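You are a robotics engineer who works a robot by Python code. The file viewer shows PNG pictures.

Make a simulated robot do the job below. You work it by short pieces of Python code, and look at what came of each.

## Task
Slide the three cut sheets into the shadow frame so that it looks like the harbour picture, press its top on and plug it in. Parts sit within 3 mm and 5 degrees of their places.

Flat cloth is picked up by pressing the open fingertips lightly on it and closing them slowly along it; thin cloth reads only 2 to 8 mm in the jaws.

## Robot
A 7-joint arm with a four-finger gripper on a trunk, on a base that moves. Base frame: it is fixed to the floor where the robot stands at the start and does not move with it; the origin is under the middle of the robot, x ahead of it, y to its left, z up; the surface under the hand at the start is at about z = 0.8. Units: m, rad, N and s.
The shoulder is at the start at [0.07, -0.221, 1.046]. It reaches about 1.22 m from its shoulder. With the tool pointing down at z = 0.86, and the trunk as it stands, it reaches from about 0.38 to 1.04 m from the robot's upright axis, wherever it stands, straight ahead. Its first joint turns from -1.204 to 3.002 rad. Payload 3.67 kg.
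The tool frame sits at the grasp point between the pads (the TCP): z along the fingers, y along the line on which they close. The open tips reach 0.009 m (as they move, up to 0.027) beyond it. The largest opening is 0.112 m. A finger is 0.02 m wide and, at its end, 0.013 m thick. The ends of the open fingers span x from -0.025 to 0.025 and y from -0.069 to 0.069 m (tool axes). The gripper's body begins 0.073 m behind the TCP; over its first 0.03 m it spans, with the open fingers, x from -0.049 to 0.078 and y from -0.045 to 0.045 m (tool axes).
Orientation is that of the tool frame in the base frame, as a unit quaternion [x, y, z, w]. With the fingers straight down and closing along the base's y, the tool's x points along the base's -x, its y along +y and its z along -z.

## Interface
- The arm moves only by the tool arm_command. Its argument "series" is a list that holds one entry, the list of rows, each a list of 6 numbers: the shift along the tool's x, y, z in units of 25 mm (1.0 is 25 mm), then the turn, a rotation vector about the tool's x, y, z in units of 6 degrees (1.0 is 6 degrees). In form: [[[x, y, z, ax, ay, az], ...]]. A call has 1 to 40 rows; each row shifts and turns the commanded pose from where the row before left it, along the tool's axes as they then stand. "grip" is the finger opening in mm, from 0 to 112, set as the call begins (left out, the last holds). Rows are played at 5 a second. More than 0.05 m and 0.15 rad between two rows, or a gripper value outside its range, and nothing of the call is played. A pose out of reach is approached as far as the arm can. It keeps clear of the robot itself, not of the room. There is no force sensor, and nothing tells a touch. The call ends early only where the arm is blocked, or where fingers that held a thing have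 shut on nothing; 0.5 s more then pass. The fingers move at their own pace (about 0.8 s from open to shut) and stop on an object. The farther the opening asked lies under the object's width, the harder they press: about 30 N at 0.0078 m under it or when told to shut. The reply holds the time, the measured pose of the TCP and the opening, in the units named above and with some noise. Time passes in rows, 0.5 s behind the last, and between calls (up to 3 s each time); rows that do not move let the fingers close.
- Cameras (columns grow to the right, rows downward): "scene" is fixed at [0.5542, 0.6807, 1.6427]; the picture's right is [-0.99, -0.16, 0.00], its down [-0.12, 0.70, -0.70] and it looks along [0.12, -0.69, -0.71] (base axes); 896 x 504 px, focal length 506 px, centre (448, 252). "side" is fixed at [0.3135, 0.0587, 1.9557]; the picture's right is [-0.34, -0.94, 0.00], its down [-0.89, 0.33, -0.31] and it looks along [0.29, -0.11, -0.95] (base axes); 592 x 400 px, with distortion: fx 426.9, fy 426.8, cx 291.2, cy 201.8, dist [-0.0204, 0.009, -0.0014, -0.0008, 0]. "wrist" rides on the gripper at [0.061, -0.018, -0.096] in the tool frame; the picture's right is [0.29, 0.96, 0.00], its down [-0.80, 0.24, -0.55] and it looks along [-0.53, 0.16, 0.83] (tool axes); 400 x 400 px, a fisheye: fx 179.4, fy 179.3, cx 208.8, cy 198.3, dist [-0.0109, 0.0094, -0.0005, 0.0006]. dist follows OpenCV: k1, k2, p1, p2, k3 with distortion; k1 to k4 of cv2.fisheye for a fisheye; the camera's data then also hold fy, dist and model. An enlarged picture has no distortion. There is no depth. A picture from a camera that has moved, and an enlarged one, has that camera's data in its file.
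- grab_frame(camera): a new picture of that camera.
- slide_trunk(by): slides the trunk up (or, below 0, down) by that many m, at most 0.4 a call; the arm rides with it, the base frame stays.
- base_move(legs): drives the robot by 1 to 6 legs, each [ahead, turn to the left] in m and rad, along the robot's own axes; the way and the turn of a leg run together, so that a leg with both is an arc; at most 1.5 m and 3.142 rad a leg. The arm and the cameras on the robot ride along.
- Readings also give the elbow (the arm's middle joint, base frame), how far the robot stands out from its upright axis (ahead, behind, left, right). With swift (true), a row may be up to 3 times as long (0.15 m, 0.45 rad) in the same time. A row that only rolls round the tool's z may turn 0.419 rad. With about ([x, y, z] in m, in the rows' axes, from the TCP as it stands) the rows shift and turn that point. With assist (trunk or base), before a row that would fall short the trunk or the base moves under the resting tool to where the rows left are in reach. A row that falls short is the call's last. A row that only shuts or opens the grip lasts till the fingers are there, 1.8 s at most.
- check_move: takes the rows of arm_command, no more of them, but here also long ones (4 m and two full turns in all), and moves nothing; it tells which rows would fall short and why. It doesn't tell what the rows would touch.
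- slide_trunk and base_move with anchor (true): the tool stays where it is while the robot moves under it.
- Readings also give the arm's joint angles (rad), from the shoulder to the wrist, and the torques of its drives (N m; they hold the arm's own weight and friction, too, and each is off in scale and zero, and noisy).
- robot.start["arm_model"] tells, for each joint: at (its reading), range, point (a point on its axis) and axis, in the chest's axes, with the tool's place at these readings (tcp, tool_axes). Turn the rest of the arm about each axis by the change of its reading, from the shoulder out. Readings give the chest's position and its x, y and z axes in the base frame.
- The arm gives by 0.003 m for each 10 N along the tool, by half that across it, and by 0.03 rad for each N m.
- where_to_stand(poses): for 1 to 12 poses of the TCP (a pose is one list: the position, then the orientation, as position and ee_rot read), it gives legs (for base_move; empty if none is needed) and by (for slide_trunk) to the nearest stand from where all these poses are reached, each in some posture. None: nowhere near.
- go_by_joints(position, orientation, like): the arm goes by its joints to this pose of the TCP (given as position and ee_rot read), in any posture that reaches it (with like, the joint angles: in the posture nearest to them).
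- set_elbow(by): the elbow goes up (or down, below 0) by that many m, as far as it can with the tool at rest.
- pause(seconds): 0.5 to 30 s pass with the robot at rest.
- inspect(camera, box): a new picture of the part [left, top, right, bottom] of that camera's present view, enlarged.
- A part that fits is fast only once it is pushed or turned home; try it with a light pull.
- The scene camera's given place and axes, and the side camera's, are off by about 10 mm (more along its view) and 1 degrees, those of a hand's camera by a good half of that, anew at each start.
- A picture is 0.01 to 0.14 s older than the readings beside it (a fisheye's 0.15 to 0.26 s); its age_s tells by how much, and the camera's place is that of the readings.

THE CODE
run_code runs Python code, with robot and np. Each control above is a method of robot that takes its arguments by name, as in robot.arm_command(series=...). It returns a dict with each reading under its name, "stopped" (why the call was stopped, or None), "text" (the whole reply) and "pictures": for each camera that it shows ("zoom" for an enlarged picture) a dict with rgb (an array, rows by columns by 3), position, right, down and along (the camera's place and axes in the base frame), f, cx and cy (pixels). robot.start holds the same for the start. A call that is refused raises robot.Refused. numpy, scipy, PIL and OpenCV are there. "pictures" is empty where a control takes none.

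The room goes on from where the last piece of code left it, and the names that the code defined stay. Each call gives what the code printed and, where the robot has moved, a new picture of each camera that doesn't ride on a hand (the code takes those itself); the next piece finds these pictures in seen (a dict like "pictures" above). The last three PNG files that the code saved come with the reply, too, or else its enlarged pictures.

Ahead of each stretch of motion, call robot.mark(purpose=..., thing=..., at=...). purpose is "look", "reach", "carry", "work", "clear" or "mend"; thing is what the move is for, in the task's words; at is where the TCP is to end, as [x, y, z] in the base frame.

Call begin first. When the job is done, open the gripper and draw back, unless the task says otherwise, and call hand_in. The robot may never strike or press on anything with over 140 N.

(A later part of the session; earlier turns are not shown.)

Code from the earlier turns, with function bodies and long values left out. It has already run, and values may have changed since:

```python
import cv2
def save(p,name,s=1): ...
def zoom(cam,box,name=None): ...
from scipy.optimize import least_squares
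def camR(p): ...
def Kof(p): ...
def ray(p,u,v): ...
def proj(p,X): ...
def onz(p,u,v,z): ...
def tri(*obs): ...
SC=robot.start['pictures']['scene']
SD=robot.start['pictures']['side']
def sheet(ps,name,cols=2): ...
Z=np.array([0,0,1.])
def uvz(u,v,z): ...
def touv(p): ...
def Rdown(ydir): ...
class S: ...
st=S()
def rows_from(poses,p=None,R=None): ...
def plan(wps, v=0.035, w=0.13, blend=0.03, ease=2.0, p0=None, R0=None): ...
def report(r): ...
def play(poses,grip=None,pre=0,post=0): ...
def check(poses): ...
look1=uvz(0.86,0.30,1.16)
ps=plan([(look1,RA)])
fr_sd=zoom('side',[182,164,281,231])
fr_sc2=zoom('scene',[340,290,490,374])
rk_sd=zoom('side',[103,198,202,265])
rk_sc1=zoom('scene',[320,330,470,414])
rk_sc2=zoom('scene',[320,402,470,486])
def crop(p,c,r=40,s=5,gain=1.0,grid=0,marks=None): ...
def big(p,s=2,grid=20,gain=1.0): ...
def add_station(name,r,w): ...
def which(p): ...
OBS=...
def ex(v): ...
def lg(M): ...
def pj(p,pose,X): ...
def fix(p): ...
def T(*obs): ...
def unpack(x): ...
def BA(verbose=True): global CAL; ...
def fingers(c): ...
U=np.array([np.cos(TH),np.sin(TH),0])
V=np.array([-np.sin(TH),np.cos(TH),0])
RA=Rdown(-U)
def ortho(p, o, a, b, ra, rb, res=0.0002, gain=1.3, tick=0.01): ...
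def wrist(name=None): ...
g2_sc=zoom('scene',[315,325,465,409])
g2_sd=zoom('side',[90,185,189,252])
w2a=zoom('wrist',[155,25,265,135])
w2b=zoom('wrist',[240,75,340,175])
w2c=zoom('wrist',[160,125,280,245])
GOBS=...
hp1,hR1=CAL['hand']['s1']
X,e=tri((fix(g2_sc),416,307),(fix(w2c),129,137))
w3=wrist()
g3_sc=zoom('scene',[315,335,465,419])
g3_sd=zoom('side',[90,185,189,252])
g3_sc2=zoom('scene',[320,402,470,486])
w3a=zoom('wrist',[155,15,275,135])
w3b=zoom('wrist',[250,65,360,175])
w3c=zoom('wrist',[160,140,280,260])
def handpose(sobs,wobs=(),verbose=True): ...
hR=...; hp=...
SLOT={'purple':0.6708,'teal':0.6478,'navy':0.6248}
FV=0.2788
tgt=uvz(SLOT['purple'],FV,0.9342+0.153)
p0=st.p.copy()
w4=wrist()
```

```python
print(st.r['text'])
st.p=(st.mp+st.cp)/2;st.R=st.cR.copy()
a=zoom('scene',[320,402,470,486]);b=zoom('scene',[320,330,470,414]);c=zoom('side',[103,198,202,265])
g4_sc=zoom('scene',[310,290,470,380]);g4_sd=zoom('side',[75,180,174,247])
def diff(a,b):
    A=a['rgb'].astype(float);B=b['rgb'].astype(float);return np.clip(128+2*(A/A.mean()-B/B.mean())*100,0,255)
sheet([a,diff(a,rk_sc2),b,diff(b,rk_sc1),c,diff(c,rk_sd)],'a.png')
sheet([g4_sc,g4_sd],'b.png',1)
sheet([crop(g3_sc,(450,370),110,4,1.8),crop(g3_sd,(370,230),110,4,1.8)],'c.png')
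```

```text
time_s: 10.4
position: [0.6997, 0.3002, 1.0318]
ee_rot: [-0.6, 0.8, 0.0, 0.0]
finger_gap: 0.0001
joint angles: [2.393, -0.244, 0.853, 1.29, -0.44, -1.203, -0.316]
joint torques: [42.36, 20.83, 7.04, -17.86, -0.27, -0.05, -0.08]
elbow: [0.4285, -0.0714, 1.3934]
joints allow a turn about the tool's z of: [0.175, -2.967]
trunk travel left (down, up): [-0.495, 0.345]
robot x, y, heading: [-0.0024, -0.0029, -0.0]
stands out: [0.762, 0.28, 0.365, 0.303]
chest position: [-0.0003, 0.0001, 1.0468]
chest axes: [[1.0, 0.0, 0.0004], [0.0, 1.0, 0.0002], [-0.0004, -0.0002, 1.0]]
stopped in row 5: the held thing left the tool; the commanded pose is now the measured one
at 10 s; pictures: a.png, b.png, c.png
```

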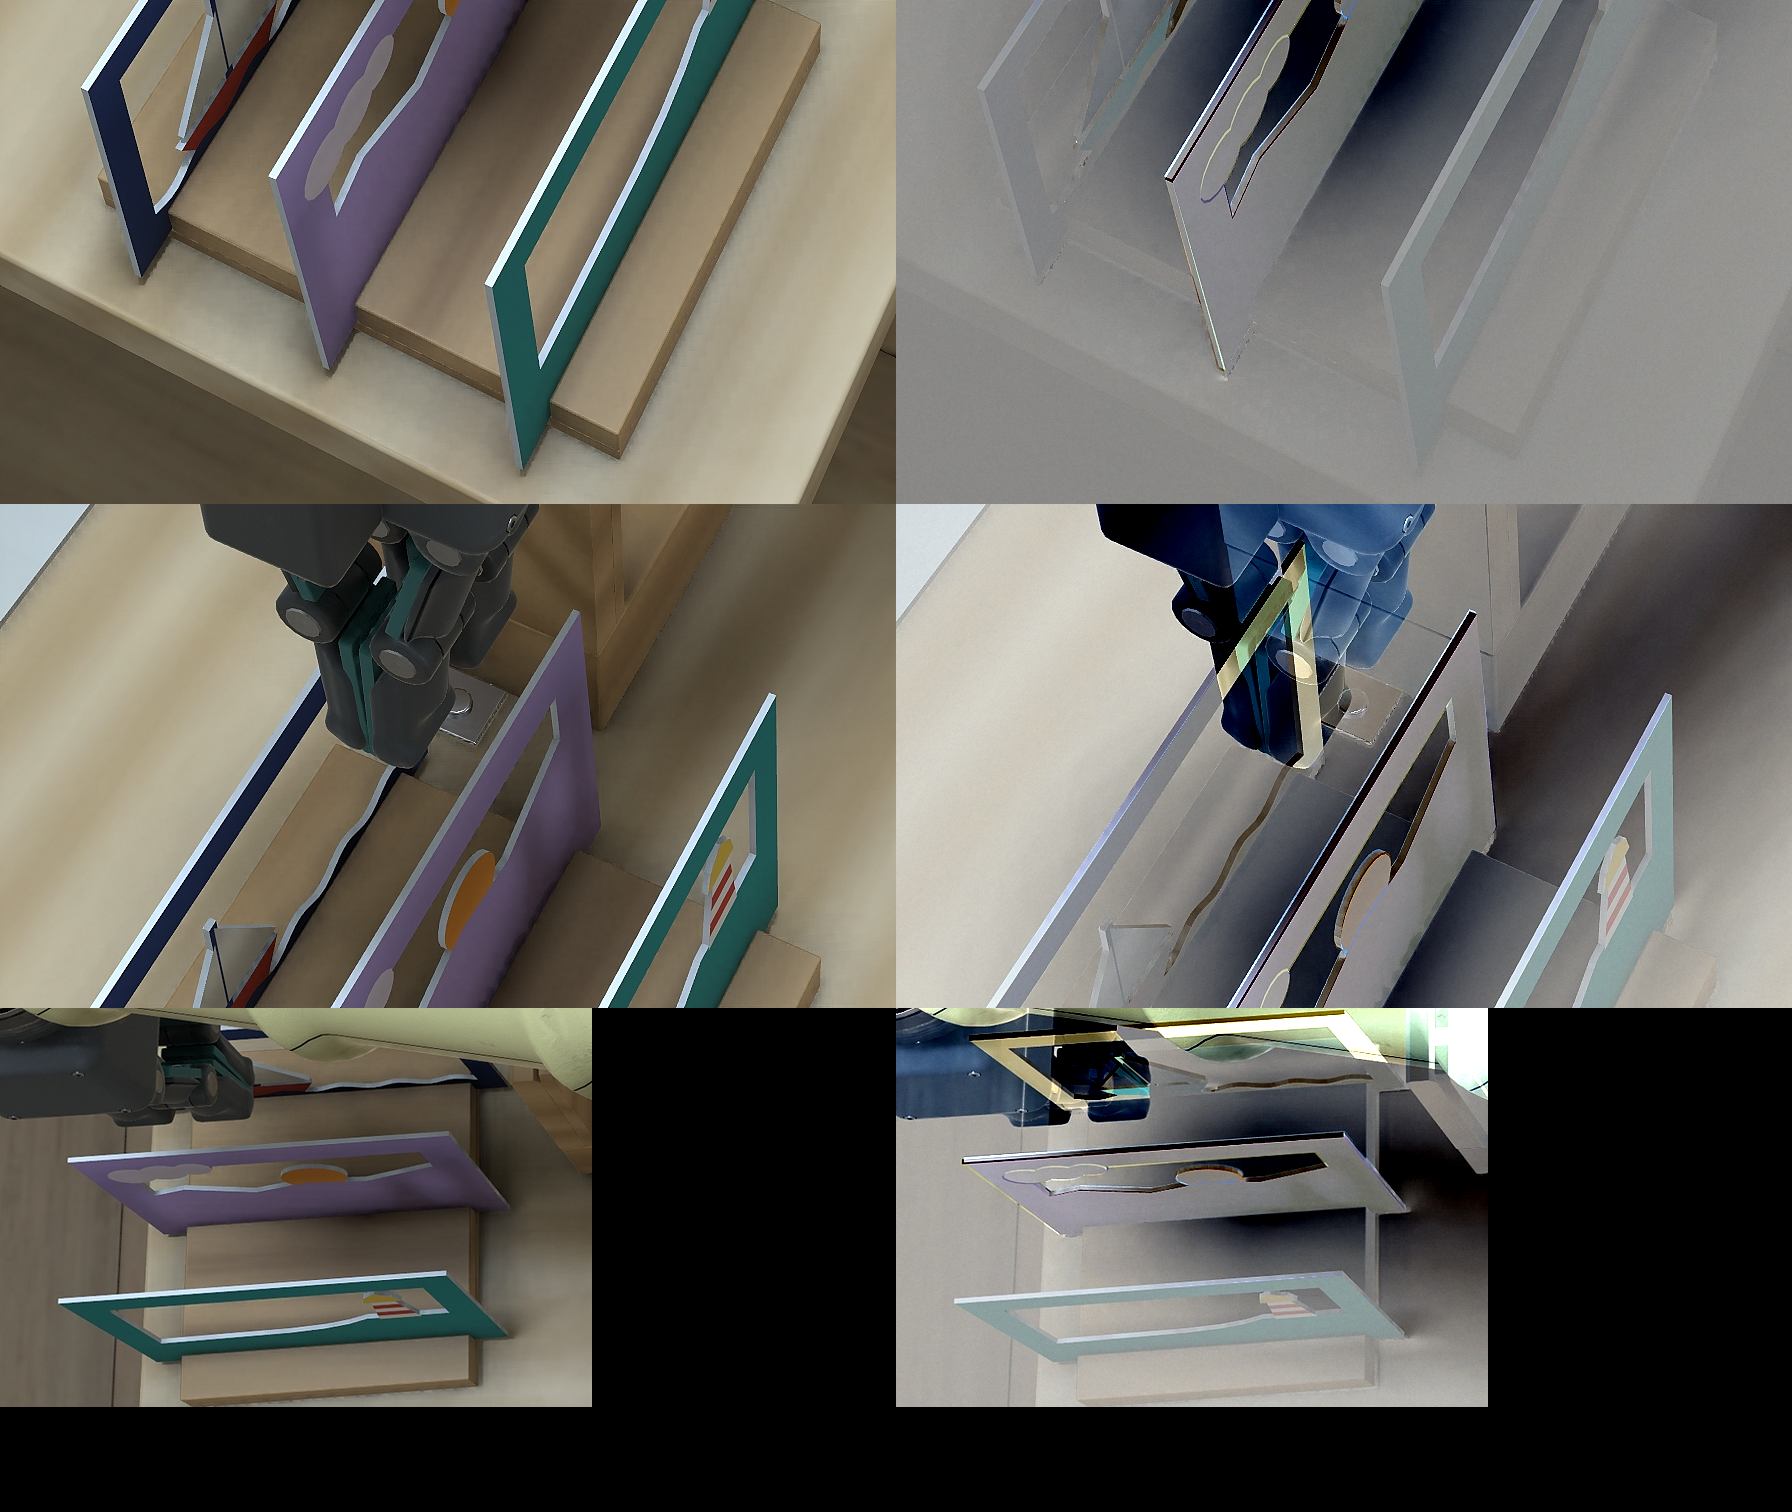

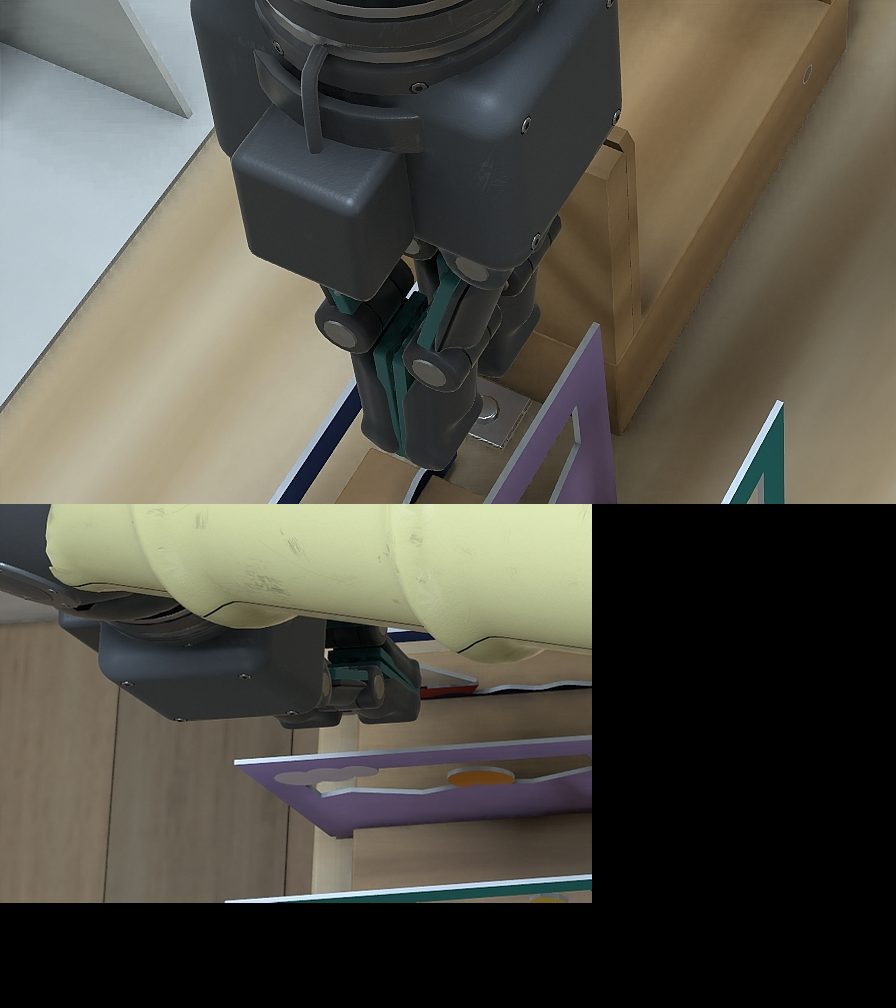

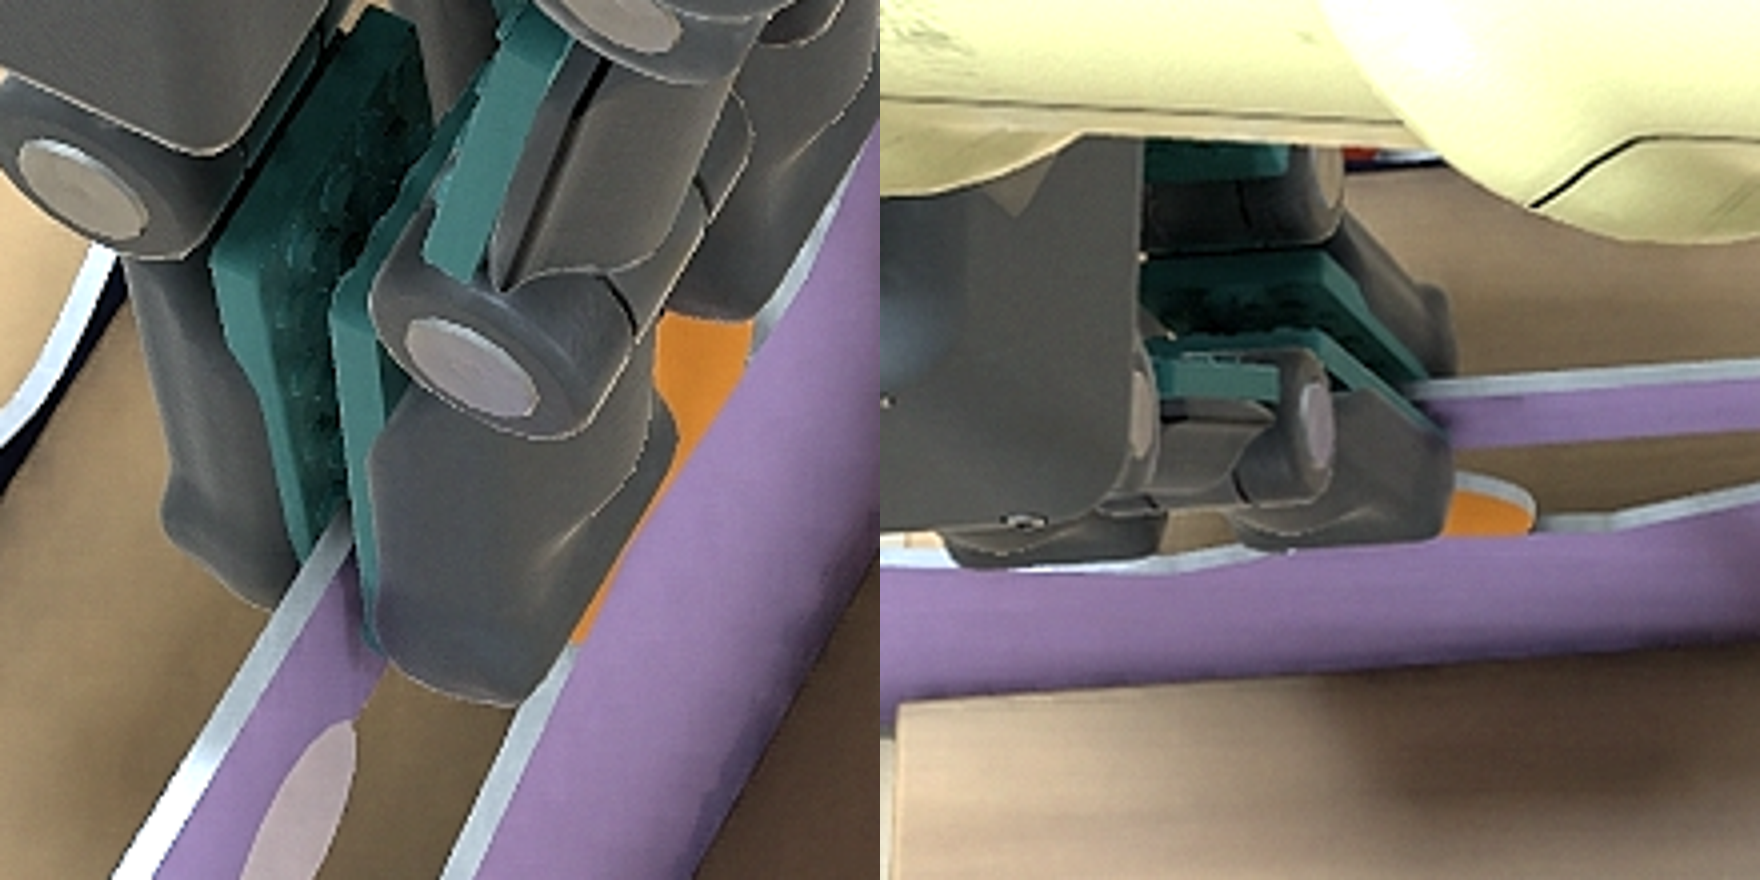

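```python
hp3,hR3=hp,hR
hp4,hR4=handpose([(g4_sc,-1,0,536.5,241),(g4_sc,-1,1,526,125.5),(g4_sc,1,0,617.5,118),(g4_sd,-1,1,128,180.5),(g4_sd,1,1,245.5,172),(g4_sd,-1,0,179.5,216),(g4_sd,1,0,292,208.5)])
def intool(p,a,b,hp,hR,ax,val):
    o,d=ray(fix(p),a,b);o=hR.T@(o-hp);d=hR.T@d;return o+d*(val-o[ax])/d[ax]
for p,h,pts in((g2_sc,CAL['hand']['s2'],[(291,286),(487.5,374)]),(g3_sc,(hp3,hR3),[(360.5,307),(457.5,351.5),(433,423)]),(g4_sc,(hp4,hR4),[(341,334),(429,373),(402,455)])):
    print([intool(p,a,b,*h,0,-.0266)*1000 for a,b in pts])
print(g3_sc['age_s'],w3c['age_s'])
for r in st.log[2:4]: print(r['text'])
print('window top right',T((g3_sd,497,227),(w3a,238,299)))
print('now',T((a,274,177),(c,68,151.5)),T((b,577,107),(c,448,125)))
print('rack top corner',T((a,620,434),(c,181,389)))
sheet([crop(g4_sc,(400,380),100,4,1.8),crop(a,(335,335),50,8,1.5)],'c.png')
```

```text
hand [0.5899 0.4835 1.0315] off mm [ 0.0637  0.4883 -0.2831] deg [ 0.0161 -0.0092  0.0545] res [-0.9  0.3  0.1 -0.8 -1.9 -1.2 -0.5  0.3 -0.9  1.5  1.6  1.4  0.5  1.6]
[array([-26.6   , -26.7436, -23.1574]), array([-26.6   ,  27.5089, -22.7392])]
[array([-26.6   , -13.6649, -25.6568]), array([-26.6   ,  13.9793, -25.4581]), array([-26.6   ,   2.8948,  20.7793])]
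[array([-26.6   , -11.7966, -25.5429]), array([-26.6   ,  12.5075, -25.232 ]), array([-26.6   ,   0.6902,  20.602 ])]
0.076 0.178
time_s: 8.7
position: [0.6995, 0.3013, 0.9333]
ee_rot: [-0.6, 0.8, 0.0, -0.002]
finger_gap: 0.028
joint angles: [2.307, -0.272, 0.808, 1.351, -0.487, -1.066, -0.281]
joint torques: [44.46, 18.98, 7.42, -16.98, -0.35, -0.02, -0.11]
elbow: [0.4512, -0.0569, 1.3599]
joints allow a turn about the tool's z of: [0.175, -2.967]
trunk travel left (down, up): [-0.494, 0.346]
robot x, y, heading: [-0.0024, -0.0029, -0.0]
stands out: [0.765, 0.28, 0.368, 0.304]
chest position: [0.0001, 0.0003, 1.0469]
chest axes: [[1.0, 0.0, -0.0001], [0.0, 1.0, 0.0], [0.0001, 0.0, 1.0]]
time_s: 9.2
position: [0.6997, 0.3014, 0.9331]
ee_rot: [-0.6, 0.8, 0.0, -0.002]
finger_gap: 0.0018
joint angles: [2.307, -0.272, 0.808, 1.351, -0.487, -1.066, -0.283]
joint torques: [44.41, 20.54, 7.78, -16.66, -0.3, -0.15, 0.08]
elbow: [0.4523, -0.0562, 1.3596]
joints allow a turn about the tool's z of: [0.175, -2.967]
trunk travel left (down, up): [-0.494, 0.346]
robot x, y, heading: [-0.0024, -0.0029, -0.0]
stands out: [0.765, 0.28, 0.368, 0.304]
chest position: [0.0002, 0.0003, 1.0468]
chest axes: [[1.0, 0.0, -0.0002], [0.0, 1.0, 0.0], [0.0002, 0.0, 1.0]]
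window top right (array([0.5916, 0.4222, 0.8938]), [0.0005, 0.0005])
now (array([0.5937, 0.5634, 0.9205]), [0.0002, 0.0002]) (array([0.5936, 0.4037, 0.9207]), [0.0001, 0.0001])
rack top corner (array([0.5093, 0.5486, 0.8166]), [0.0009, 0.0009])
at 10 s; pictures: c.png
```

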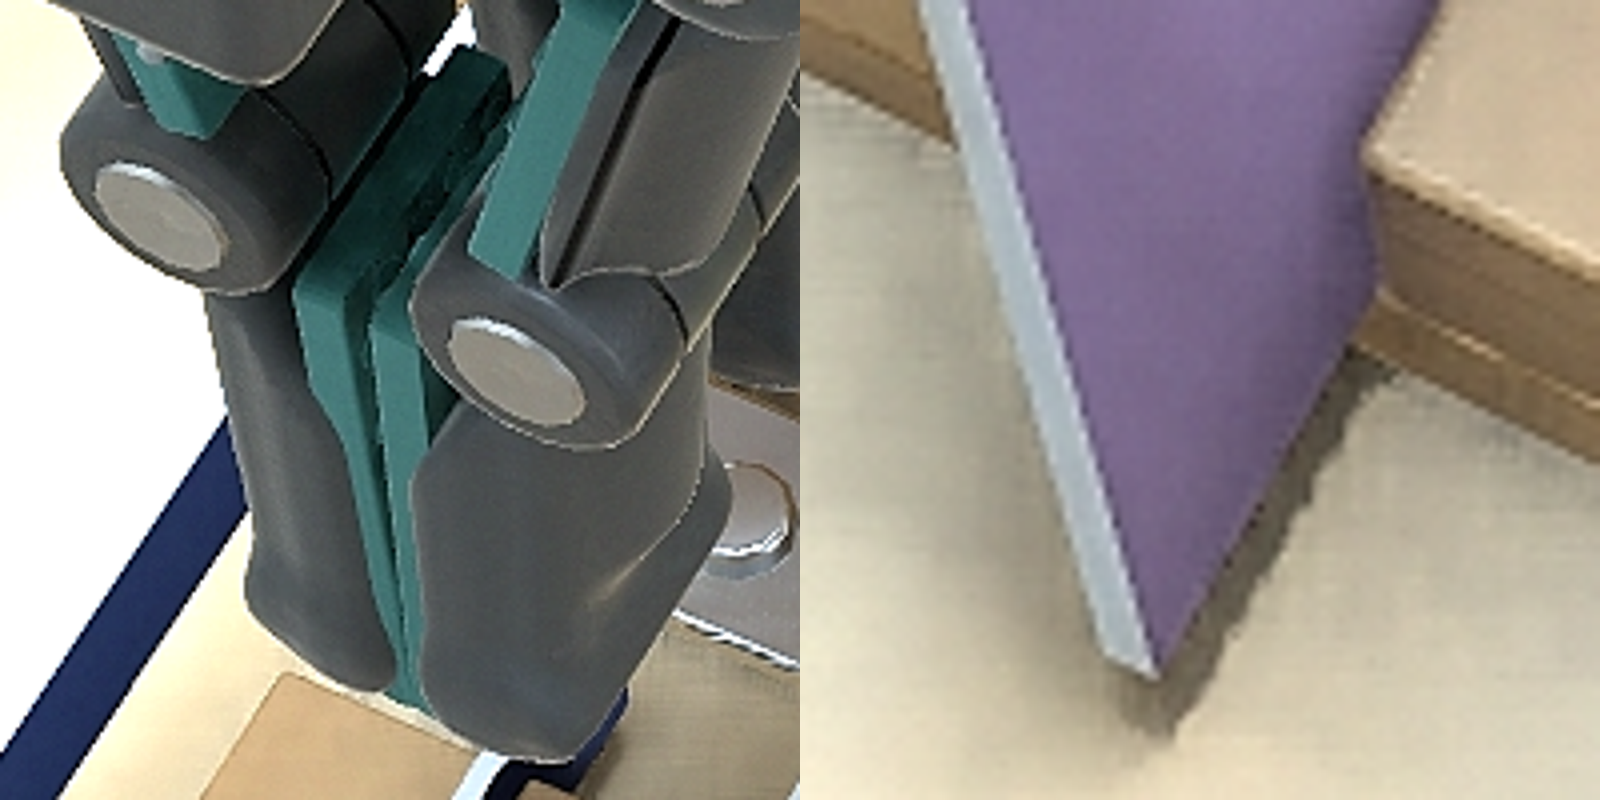

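```python
st.p,st.R=hp4.copy(),hR4.copy()
tgt=uvz(0.5912,0.4836,0.9335)
robot.mark(purpose='mend',thing='purple cut sheet',at=tgt.tolist())
play(plan([(tgt+0.03*Z,RA),(tgt,RA,0.02)],ease=1.5),grip=24)
play([],grip=0,post=4)
w5=wrist()
g5_sc=zoom('scene',[315,335,465,419]);g5_sd=zoom('side',[90,185,189,252])
def match(p0,a,b,p1,guess=None,r=9,s=25):
    g=lambda p:cv2.cvtColor(np.asarray(p['rgb']).astype(np.uint8),cv2.COLOR_RGB2GRAY).astype(np.float32)
    t=cv2.getRectSubPix(g(p0),(2*r+1,2*r+1),(float(a),float(b)));c=(a,b) if guess is None else guess
    w=cv2.getRectSubPix(g(p1),(2*(r+s)+1,)*2,(float(c[0]),float(c[1])));m=cv2.matchTemplate(w,t,cv2.TM_CCOEFF_NORMED)
    j,i=np.unravel_index(m[1:-1,1:-1].argmax(),m[1:-1,1:-1].shape);j+=1;i+=1
    f=lambda l,c,r:0.5*(l-r)/(l-2*c+r)
    return c[0]+i-s+f(m[j,i-1],m[j,i],m[j,i+1]),c[1]+j-s+f(m[j-1,i],m[j,i],m[j+1,i]),m[j,i]
REF={'scene':[(g3_sc,-1,0,555.5,237.5),(g3_sc,-1,1,546,137.5),(g3_sc,1,0,632.5,109)],'side':[(g3_sd,-1,1,151.5,227.5),(g3_sd,1,1,258,220)]}
def autoscr(*pics):
    k=CAL['scr'];out=[]
    for p in pics:
        for p0,sx,l,a,b in REF[which(p)]:
            gs=proj(fix(p),st.p+st.R@[sx*k[0],k[1],k[2+l]])[0]
            if not(8<gs[0]<p['rgb'].shape[1]-8 and 8<gs[1]<p['rgb'].shape[0]-8):continue
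            x,y,sc=match(p0,a,b,p,gs,r=7,s=14)
            if sc>0.7: out.append((p,sx,l,x,y))
    return out
hp,hR=handpose(autoscr(g5_sc,g5_sd))
print([intool(g5_sc,*match(g3_sc,a,b,g5_sc,r=20)[:2],hp,hR,0,-.0266)*1000 for a,b in[(360.5,307),(457.5,351.5)]])
sheet([crop(g5_sc,(450,370),110,4,1.8),crop(g5_sd,(370,230),110,4,1.8)],'c.png')
```

```text
t 12.1 stop None uvz [0.591  0.4834 0.9327] err mm [-0.205  -0.2066 -0.8   ] rot err deg(uvz) [-0.1831  0.1379 -0.2302] gap 0.0243
  q [2.316, -0.281, 0.791, 1.349, -0.464, -1.059, -0.298] tau [45.07, 19.84, 7.01, -16.97, -0.34, -0.02, 0.11]
t 13.2 stop None uvz [0.5911 0.4834 0.9325] err mm [-0.1089 -0.179  -1.    ] rot err deg(uvz) [-0.1142  0.2295  0.2514] gap 0.0019
  q [2.314, -0.279, 0.792, 1.349, -0.464, -1.059, -0.305] tau [44.96, 21.0, 7.09, -17.07, -0.38, -0.01, -0.03]
  cam-derived err mm [0.7817 1.9538 0.4819] rot [-0.075   0.1952  0.0916]
hand [0.592  0.4842 0.9333] off mm [ 0.774   0.6408 -0.233 ] deg [-0.1016  0.2226  0.1665] res [ 0.6 -0.6  0.7  0.2 -0.6  0.8 -0.3 -1.1]
[array([-26.6   , -13.7178, -25.0087]), array([-26.6   ,  13.7744, -24.7875])]
at 13 s; pictures: scene, side, c.png
```

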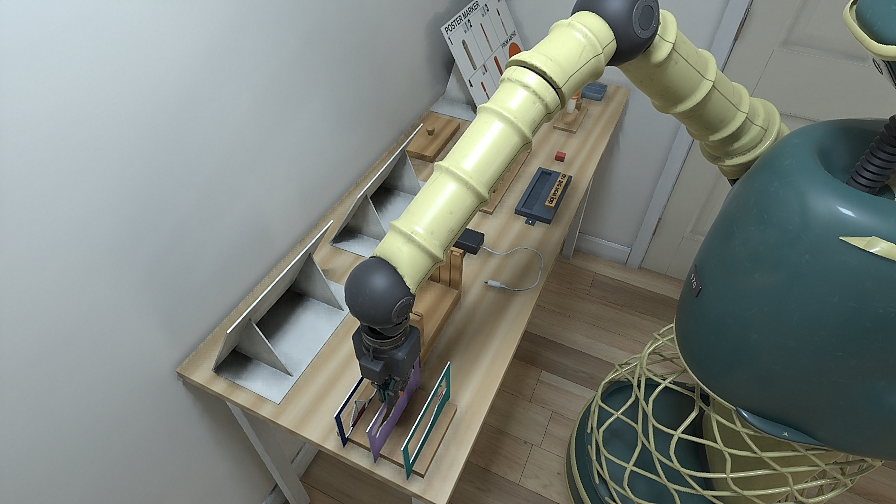

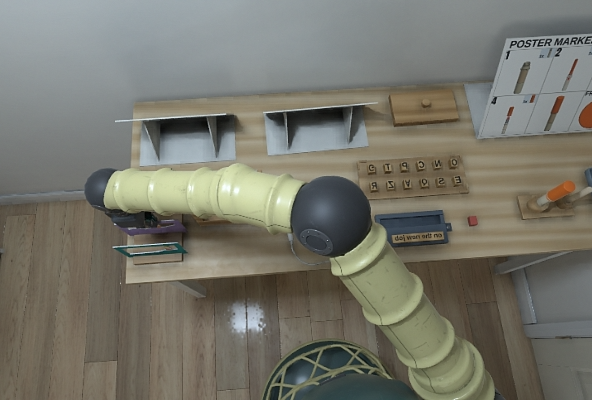

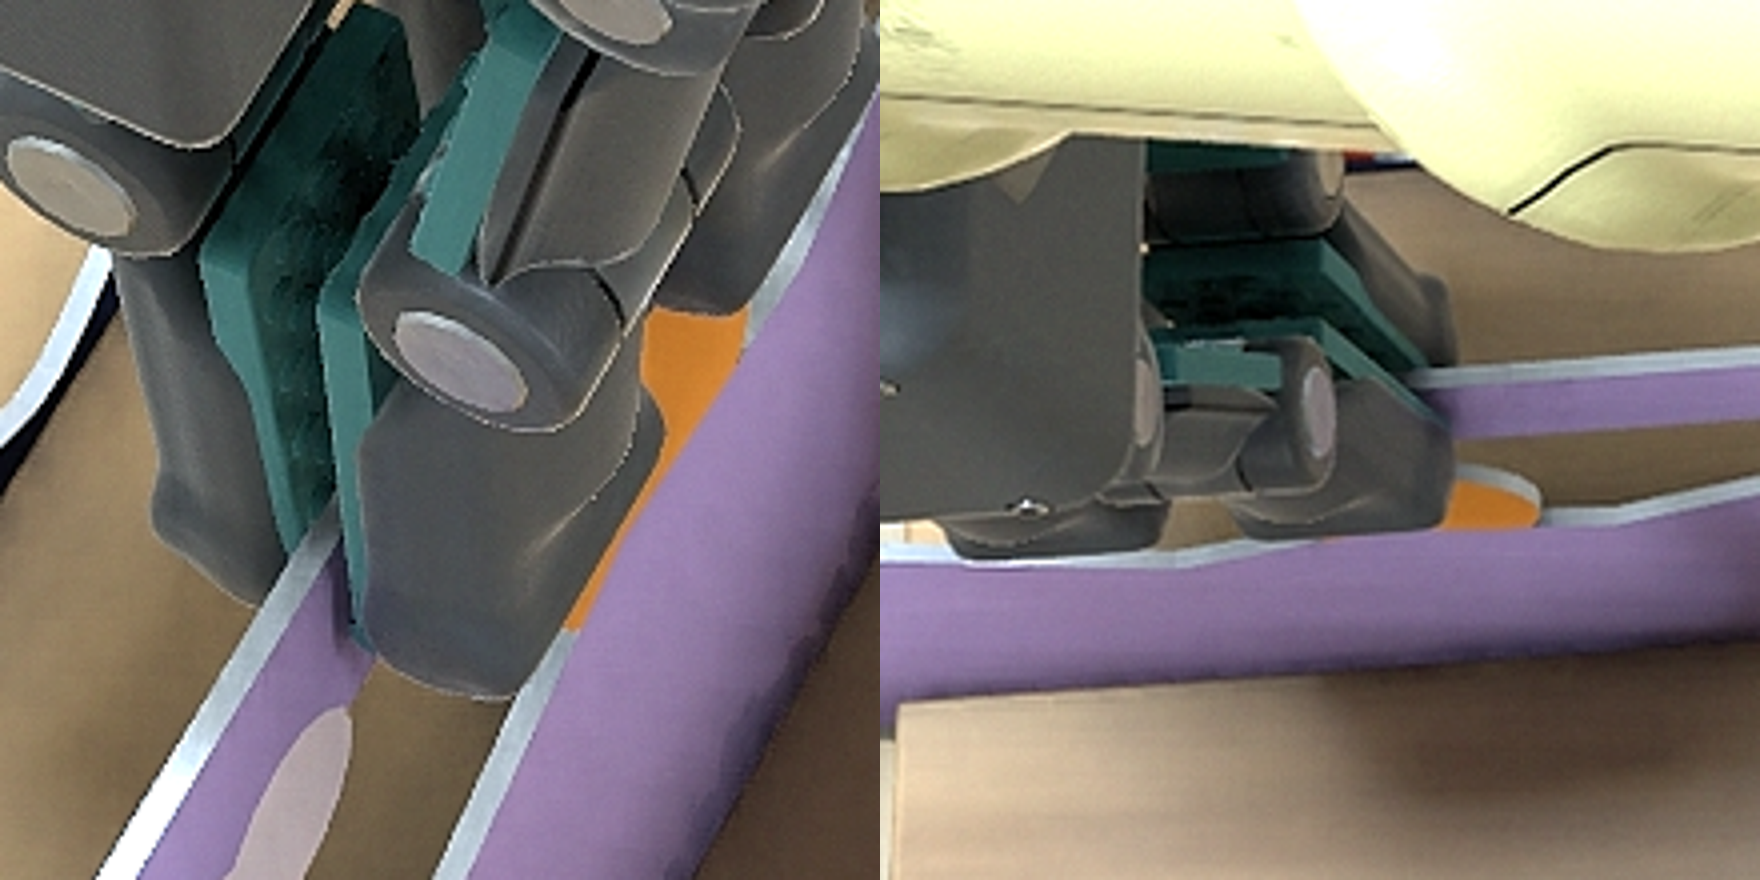

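```python
g5_sc2=zoom('scene',[320,402,470,486])
tgt=st.p+0.007*Z-0.0007*U
robot.mark(purpose='carry',thing='purple cut sheet',at=tgt.tolist())
play(plan([(tgt,RA)],v=0.003,ease=1))
w6=wrist()
g6_sc=zoom('scene',[315,335,465,419]);g6_sd=zoom('side',[90,185,189,252]);g6_sc2=zoom('scene',[320,402,470,486])
hp,hR=handpose(autoscr(g6_sc,g6_sd))
sheet([g5_sc2,g6_sc2,g5_sc,g6_sc],'a.png')
for p in(g5_sc2,g6_sc2):print(match(g3_sc2,280,182,p),match(g3_sc2,329,373,p))
```

```text
t 14.3 stop None uvz [0.5896 0.483  0.9405] err mm [-0.8506 -0.5932  0.    ] rot err deg(uvz) [-0.0916  0.069   0.2514] gap 0.0019
  q [2.325, -0.278, 0.798, 1.351, -0.463, -1.068, -0.307] tau [43.46, 20.27, 7.79, -17.33, -0.21, -0.12, 0.05]
  cam-derived err mm [ 0.2416  0.1333 -0.4545] rot [-0.1528  0.0206  0.2189]
hand [0.5909 0.4835 0.9407] off mm [ 0.4152 -0.0736  0.2437] deg [-0.1026  0.064   0.2265] res [ 0.7 -0.8  0.3  1.2 -0.2  0.1 -0.  -1.2]
(np.float64(278.94362258538604), np.float64(178.050766736269), np.float32(0.9850202)) (np.float64(330.8437078297138), np.float64(371.2604489326477), np.float32(0.96064156))
(np.float64(280.98660387005657), np.float64(164.65915417671204), np.float32(0.95311534)) (np.float64(332.64734268188477), np.float64(365.58886954188347), np.float32(0.8414315))
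at 14 s; pictures: scene, side, a.png
```

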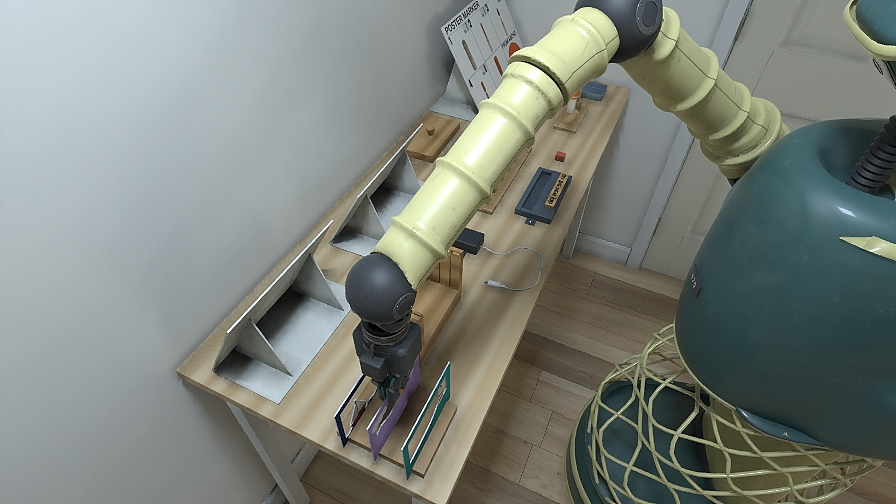

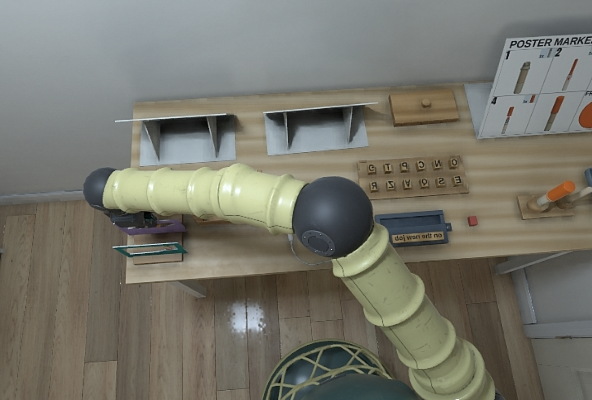

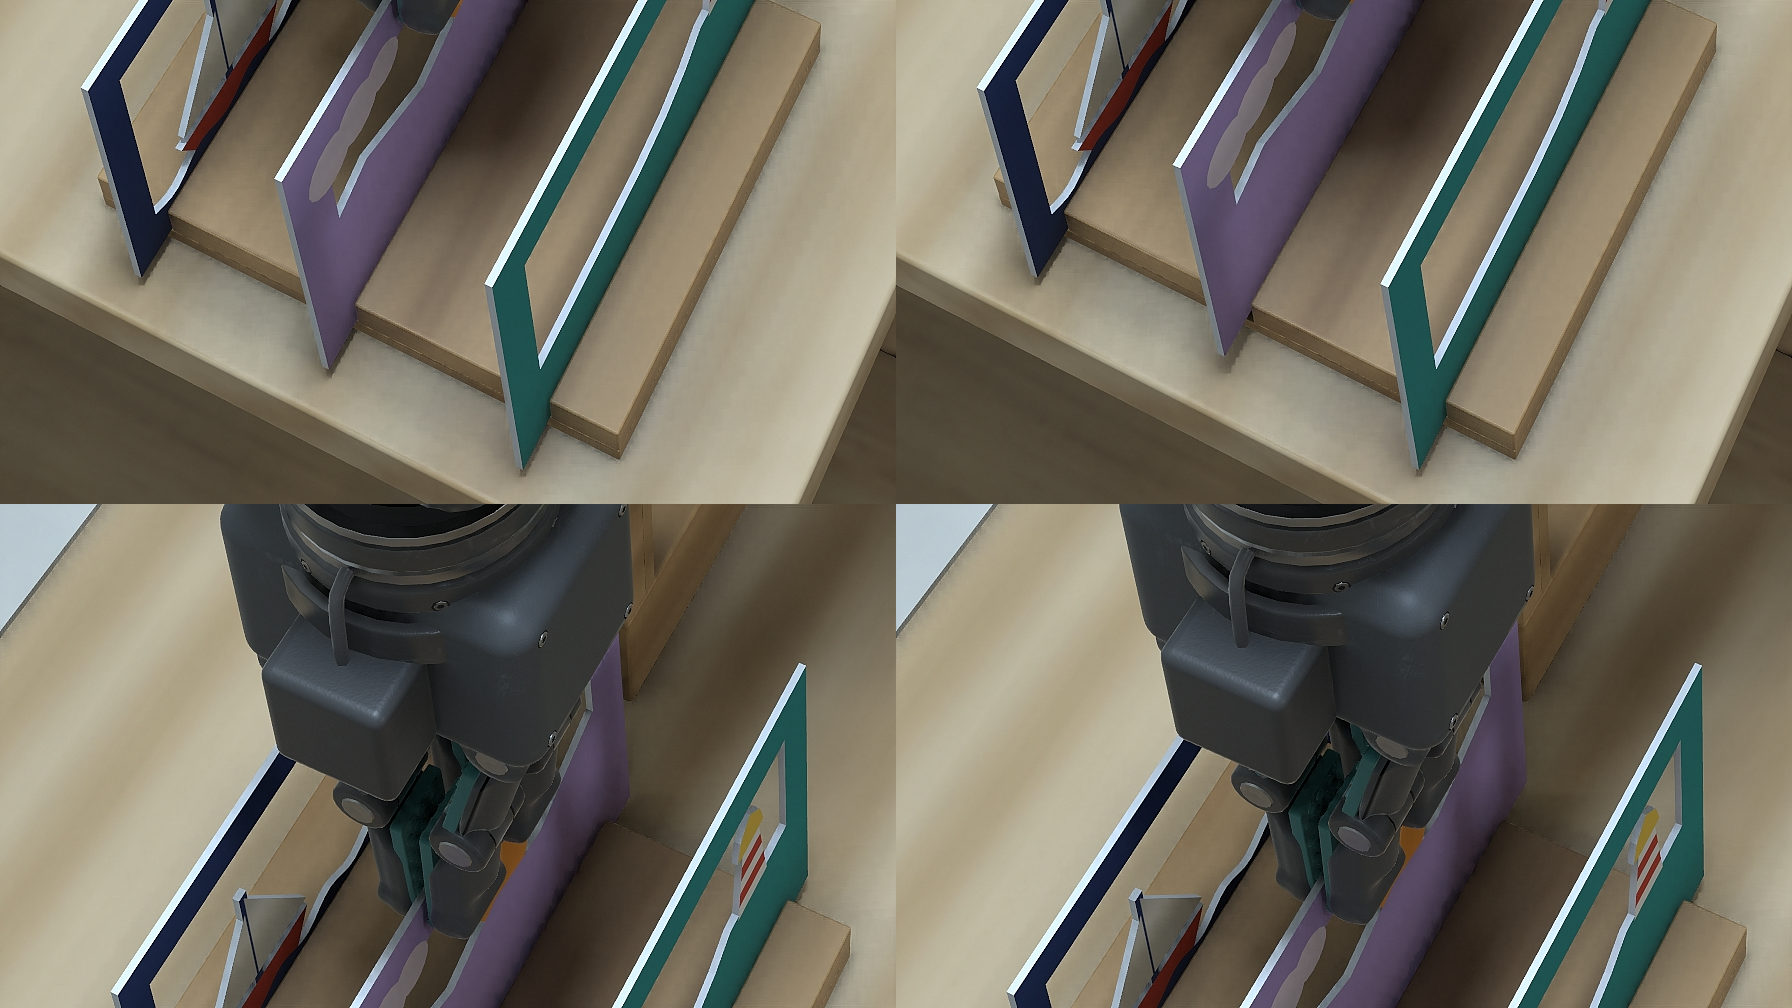

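```python
tgt=st.p+0.016*Z
robot.mark(purpose='carry',thing='purple cut sheet',at=tgt.tolist())
play(plan([(tgt,RA)],v=0.004,ease=1))
w7=wrist()
g7_sc=zoom('scene',[315,325,465,409]);g7_sd=zoom('side',[90,185,189,252]);g7_sc2=zoom('scene',[320,402,470,486]);w7a=zoom('wrist',[205,35,285,115])
hp,hR=handpose(autoscr(g7_sc,g7_sd))
sheet([g7_sc2,g7_sc,g7_sd,w7a],'a.png')
```

```text
t 15.7 stop None uvz [0.5915 0.4839 0.955 ] err mm [ 0.9612  0.3435 -1.5   ] rot err deg(uvz) [-0.0916  0.069   0.2514] gap 0.0019
  q [2.337, -0.272, 0.805, 1.34, -0.454, -1.089, -0.312] tau [43.52, 20.77, 7.85, -17.38, -0.3, -0.1, 0.0]
  cam-derived err mm [ 1.6969  0.6879 -0.7691] rot [-0.0843  0.0635  0.1375]
hand [0.592  0.4836 0.9552] off mm [ 1.4624 -0.0275 -1.2712] deg [-0.0911  0.0362  0.2137] res [ 0.9 -0.4  1.4  0.9  0.1  1.  -1.6 -4.7  0.9  0.3]
at 16 s; pictures: scene, side, a.png
```

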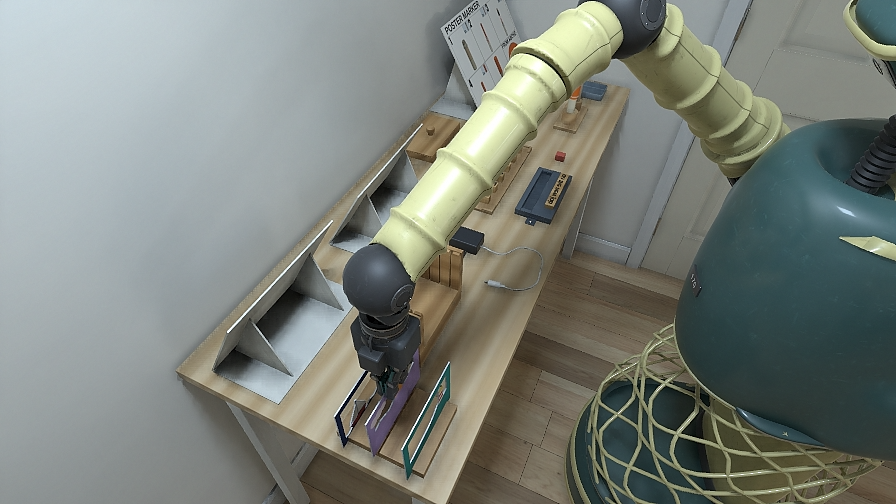

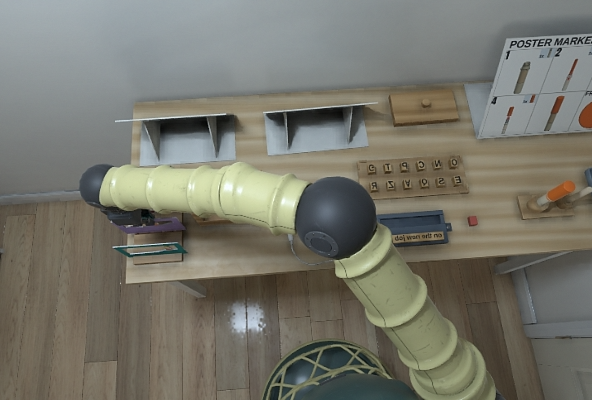

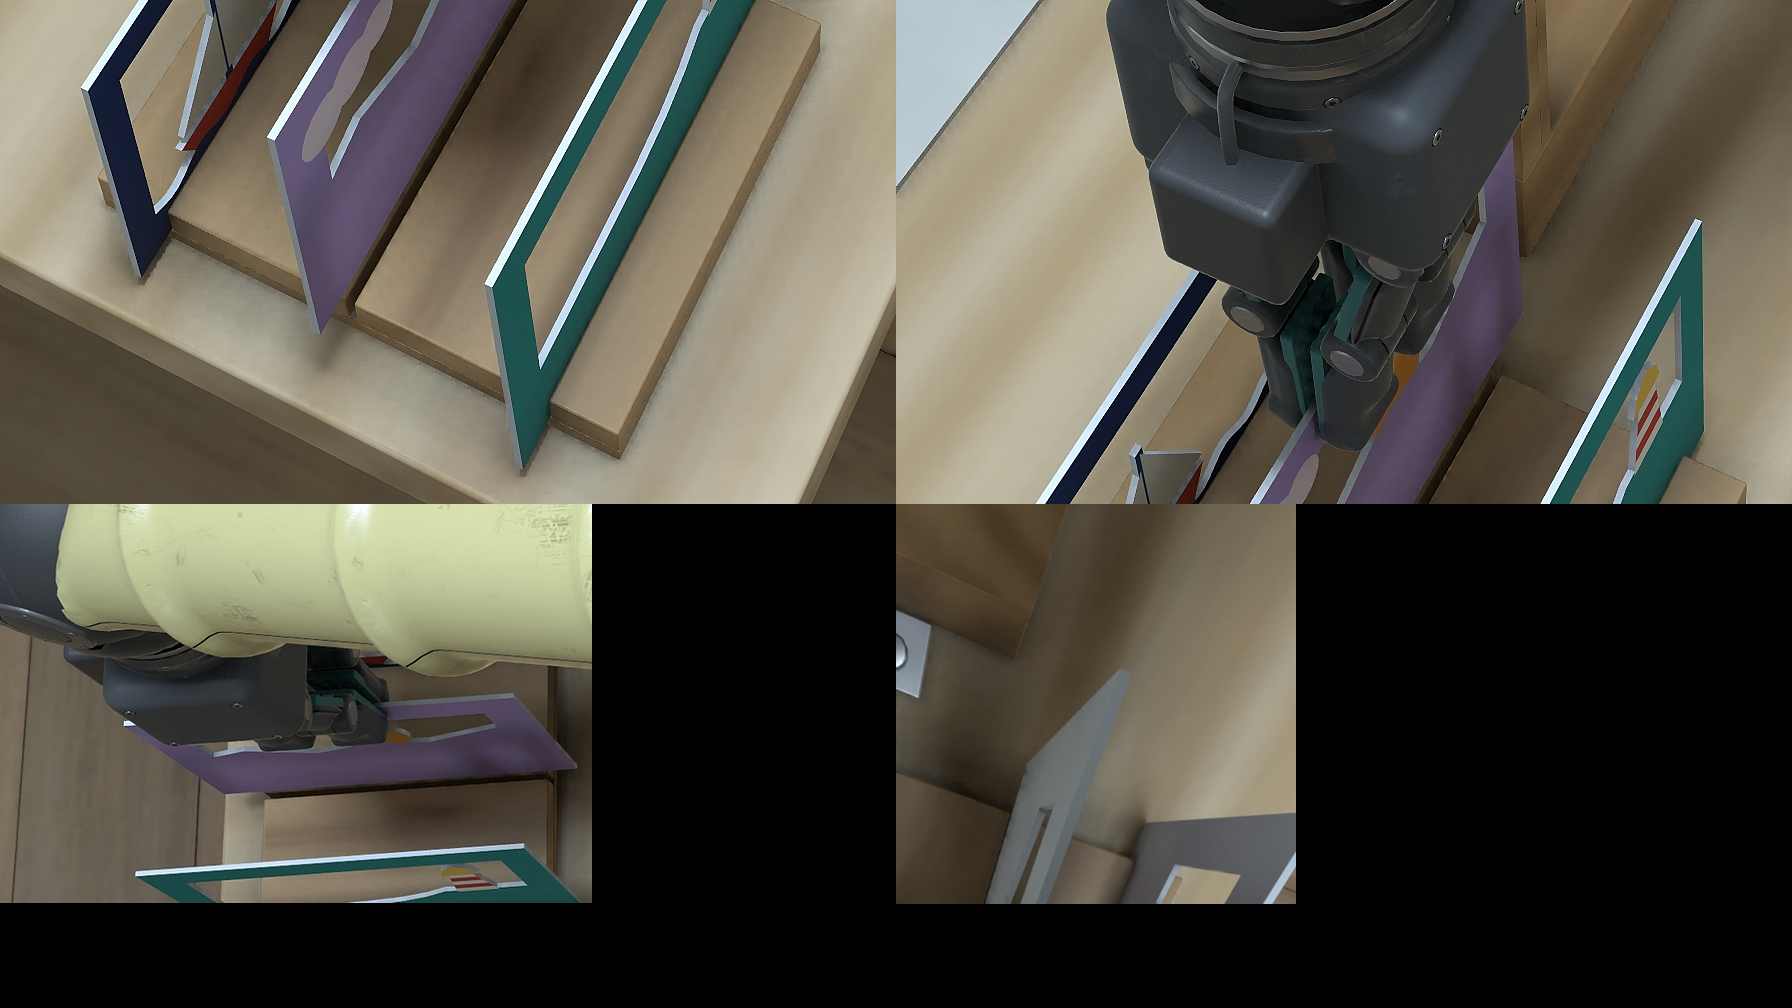

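```python
SH=0.1162;SW=0.160;STK=0.0024
def sheetpose(obs,hp,hR,verbose=True):
    # obs: (pic, side(+1 left,-1 right), top(1)/bottom(0), face(-1 front,0 mid,1 back), a, b); pose of top-edge centre in uvz
    c0=touv(hp)-[0,0,0.013];B=np.array([U,V,Z])
    P=[]
    for p,s,t,f,a,b in obs:
        if p['rgb'].shape[1]==400:
            q=dict(p);q['position']=hp+hR@CAL['mount'][0];q['right'],q['down'],q['along']=(hR@CAL['mount'][1]).T
        else:q=fix(p)
        P.append((q,np.array([f*STK/2,s*SW/2,(t-1)*SH]),np.array([a,b])))
    res=lambda x:np.concatenate([proj(q,(c0+x[:3]+ex(x[3:])@X)@B)[0]-m for q,X,m in P]+[x[:3]/.02,x[3:]/.05])
    s=least_squares(res,np.zeros(6),x_scale=.01);c=c0+s.x[:3];R=ex(s.x[3:])
    if verbose:
        print('top c',c,'rel hand mm',(c-touv(hp))*1000,'deg',np.degrees(s.x[3:]),'res',np.round(s.fun[:-6],1))
        print(' bottom L',c+R@[0,SW/2,-SH],'R',c+R@[0,-SW/2,-SH])
    return c,R
sheetpose([(g7_sc2,1,1,0,272,139),(g7_sc2,1,0,-1,321,334),(g7_sc,-1,0,-1,626,311),(g7_sd,1,1,0,124,219.5),(g7_sd,-1,1,0,514,191.5),(g7_sd,-1,0,-1,577,264),(g7_sd,1,0,-1,227,289),(w7a,-1,1,0,229,166),(w7a,-1,0,1,131,261)],hp,hR)
tgt=uvz(SLOT['purple']-0.0005,FV,1.085)
robot.mark(purpose='carry',thing='purple cut sheet',at=tgt.tolist())
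p0=st.p.copy();p0[2]=1.105
ps=plan([(p0,RA),(tgt+0.02*Z,RA),(tgt,RA,0.015)],v=0.022,blend=0.035,ease=4);print(len(ps))
play(ps)
w8=wrist();save(w8,'a.png',2)
```

```text
top c [0.5919 0.4827 0.9432] rel hand mm [ -0.1095  -0.837  -12.0428] deg [0.0045 0.0158 0.1946] res [ 0.4 -2.5  1.  -1.1  0.1  0.2  1.1 -0.4  0.5 -1.3  1.2 -0.4 -0.8  1.   0.1  2.5 -1.3 -0.6]
 bottom L [0.5915 0.5627 0.827 ] R [0.5921 0.4027 0.827 ]
23
t 20.8 stop None uvz [0.6683 0.277  1.0856] err mm [-2.0096 -1.7868  0.6   ] rot err deg(uvz) [-0.0916  0.069   0.2514] gap 0.0019
  q [2.512, 0.093, 0.766, 1.559, -0.518, -1.201, -0.463] tau [42.04, 8.37, 8.99, -17.93, -0.34, -0.1, 0.02]
  cam-derived err mm [0.1914 0.526  0.1591] rot [-0.1856  0.1741  0.1585]
at 21 s; pictures: scene, side, a.png
```

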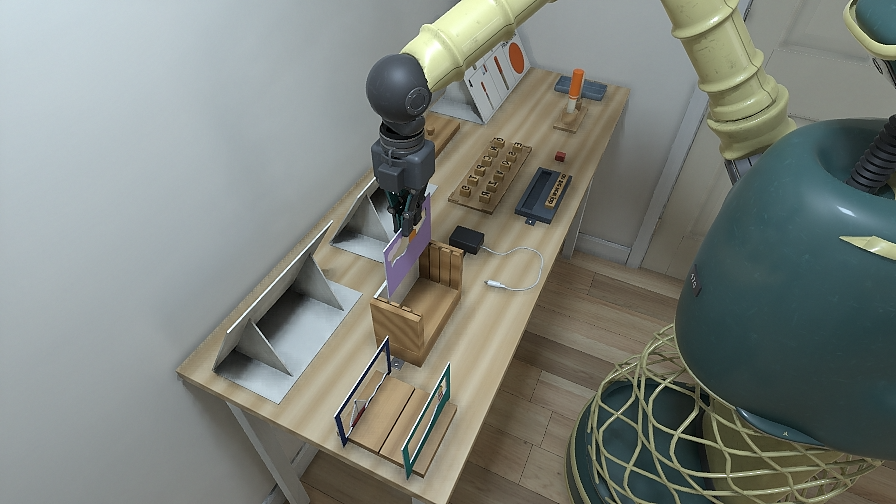

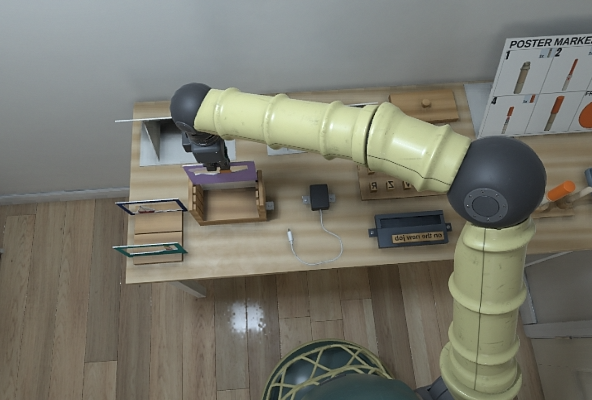

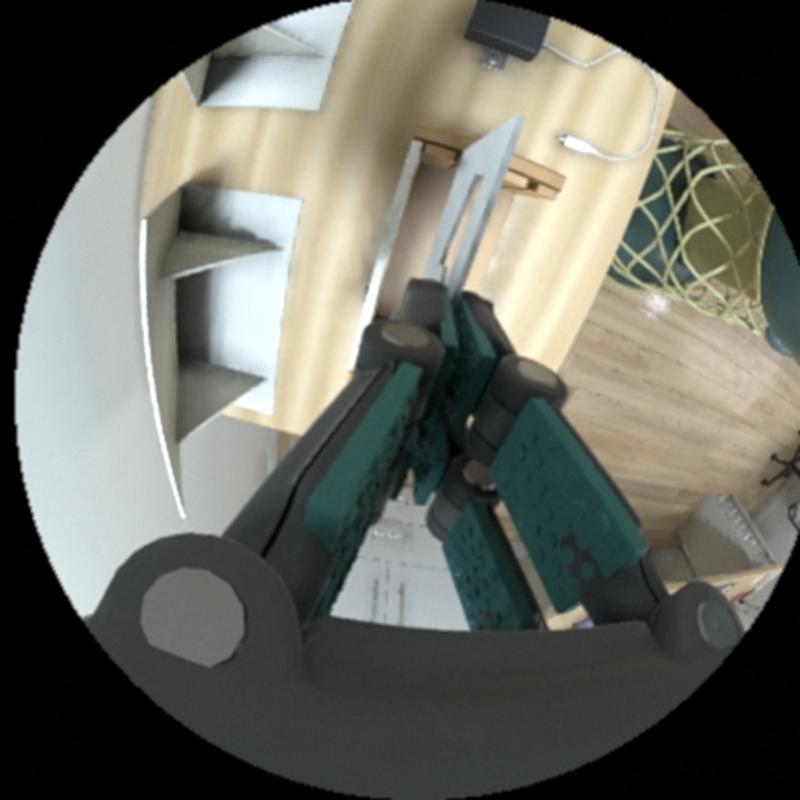

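```python
def over(box_sc=[310,150,570,296]):
    d={}
    c=proj(fix(SC),st.p+0.1*Z)[0];d['g']=zoom('scene',[int(c[0])-75,int(c[1])-35,int(c[0])+75,int(c[1])+49])
    c=proj(fix(SC),st.p-0.07*Z+0.08*V)[0];d['l']=zoom('scene',[int(c[0])-75,int(c[1])-42,int(c[0])+75,int(c[1])+42])
    c=proj(fix(SC),st.p-0.07*Z-0.08*V)[0];d['r']=zoom('scene',[int(c[0])-75,int(c[1])-42,int(c[0])+75,int(c[1])+42])
    c=proj(fix(SD),st.p-0.06*Z)[0];d['s']=zoom('side',[int(c[0])-48,int(c[1])-36,int(c[0])+51,int(c[1])+31])
    d['w']=zoom('wrist',[205,35,285,115]);return d
def cornersheet(d,hp,hR,dz=0.012,name='a.png'):
    ims=[]
    for k,s,t in(('l',1,1),('l',1,0),('r',-1,1),('r',-1,0),('s',1,1),('s',1,0),('s',-1,1),('s',-1,0)):
        c=proj(fix(d[k]),hp+s*0.08*V-(dz+(1-t)*SH)*Z)[0];ims.append(crop(d[k],c,25,8,1.3,10))
    ims+=[crop(d['w'],(229,166),25,8,1.3,10),crop(d['w'],(131,261),25,8,1.3,10),d['w']]
    sheet(ims,name,4)
o8=over();hp,hR=handpose(autoscr(o8['g'],o8['s']));cornersheet(o8,hp,hR)
sheet([o8['l'],o8['s']],'b.png')
```

```text
hand [0.6702 0.2782 1.0859] off mm [-0.1323 -0.615   0.8666] deg [-0.1369  0.1491  0.2014] res [0.2 0.2]
at 21 s; pictures: a.png, b.png
```

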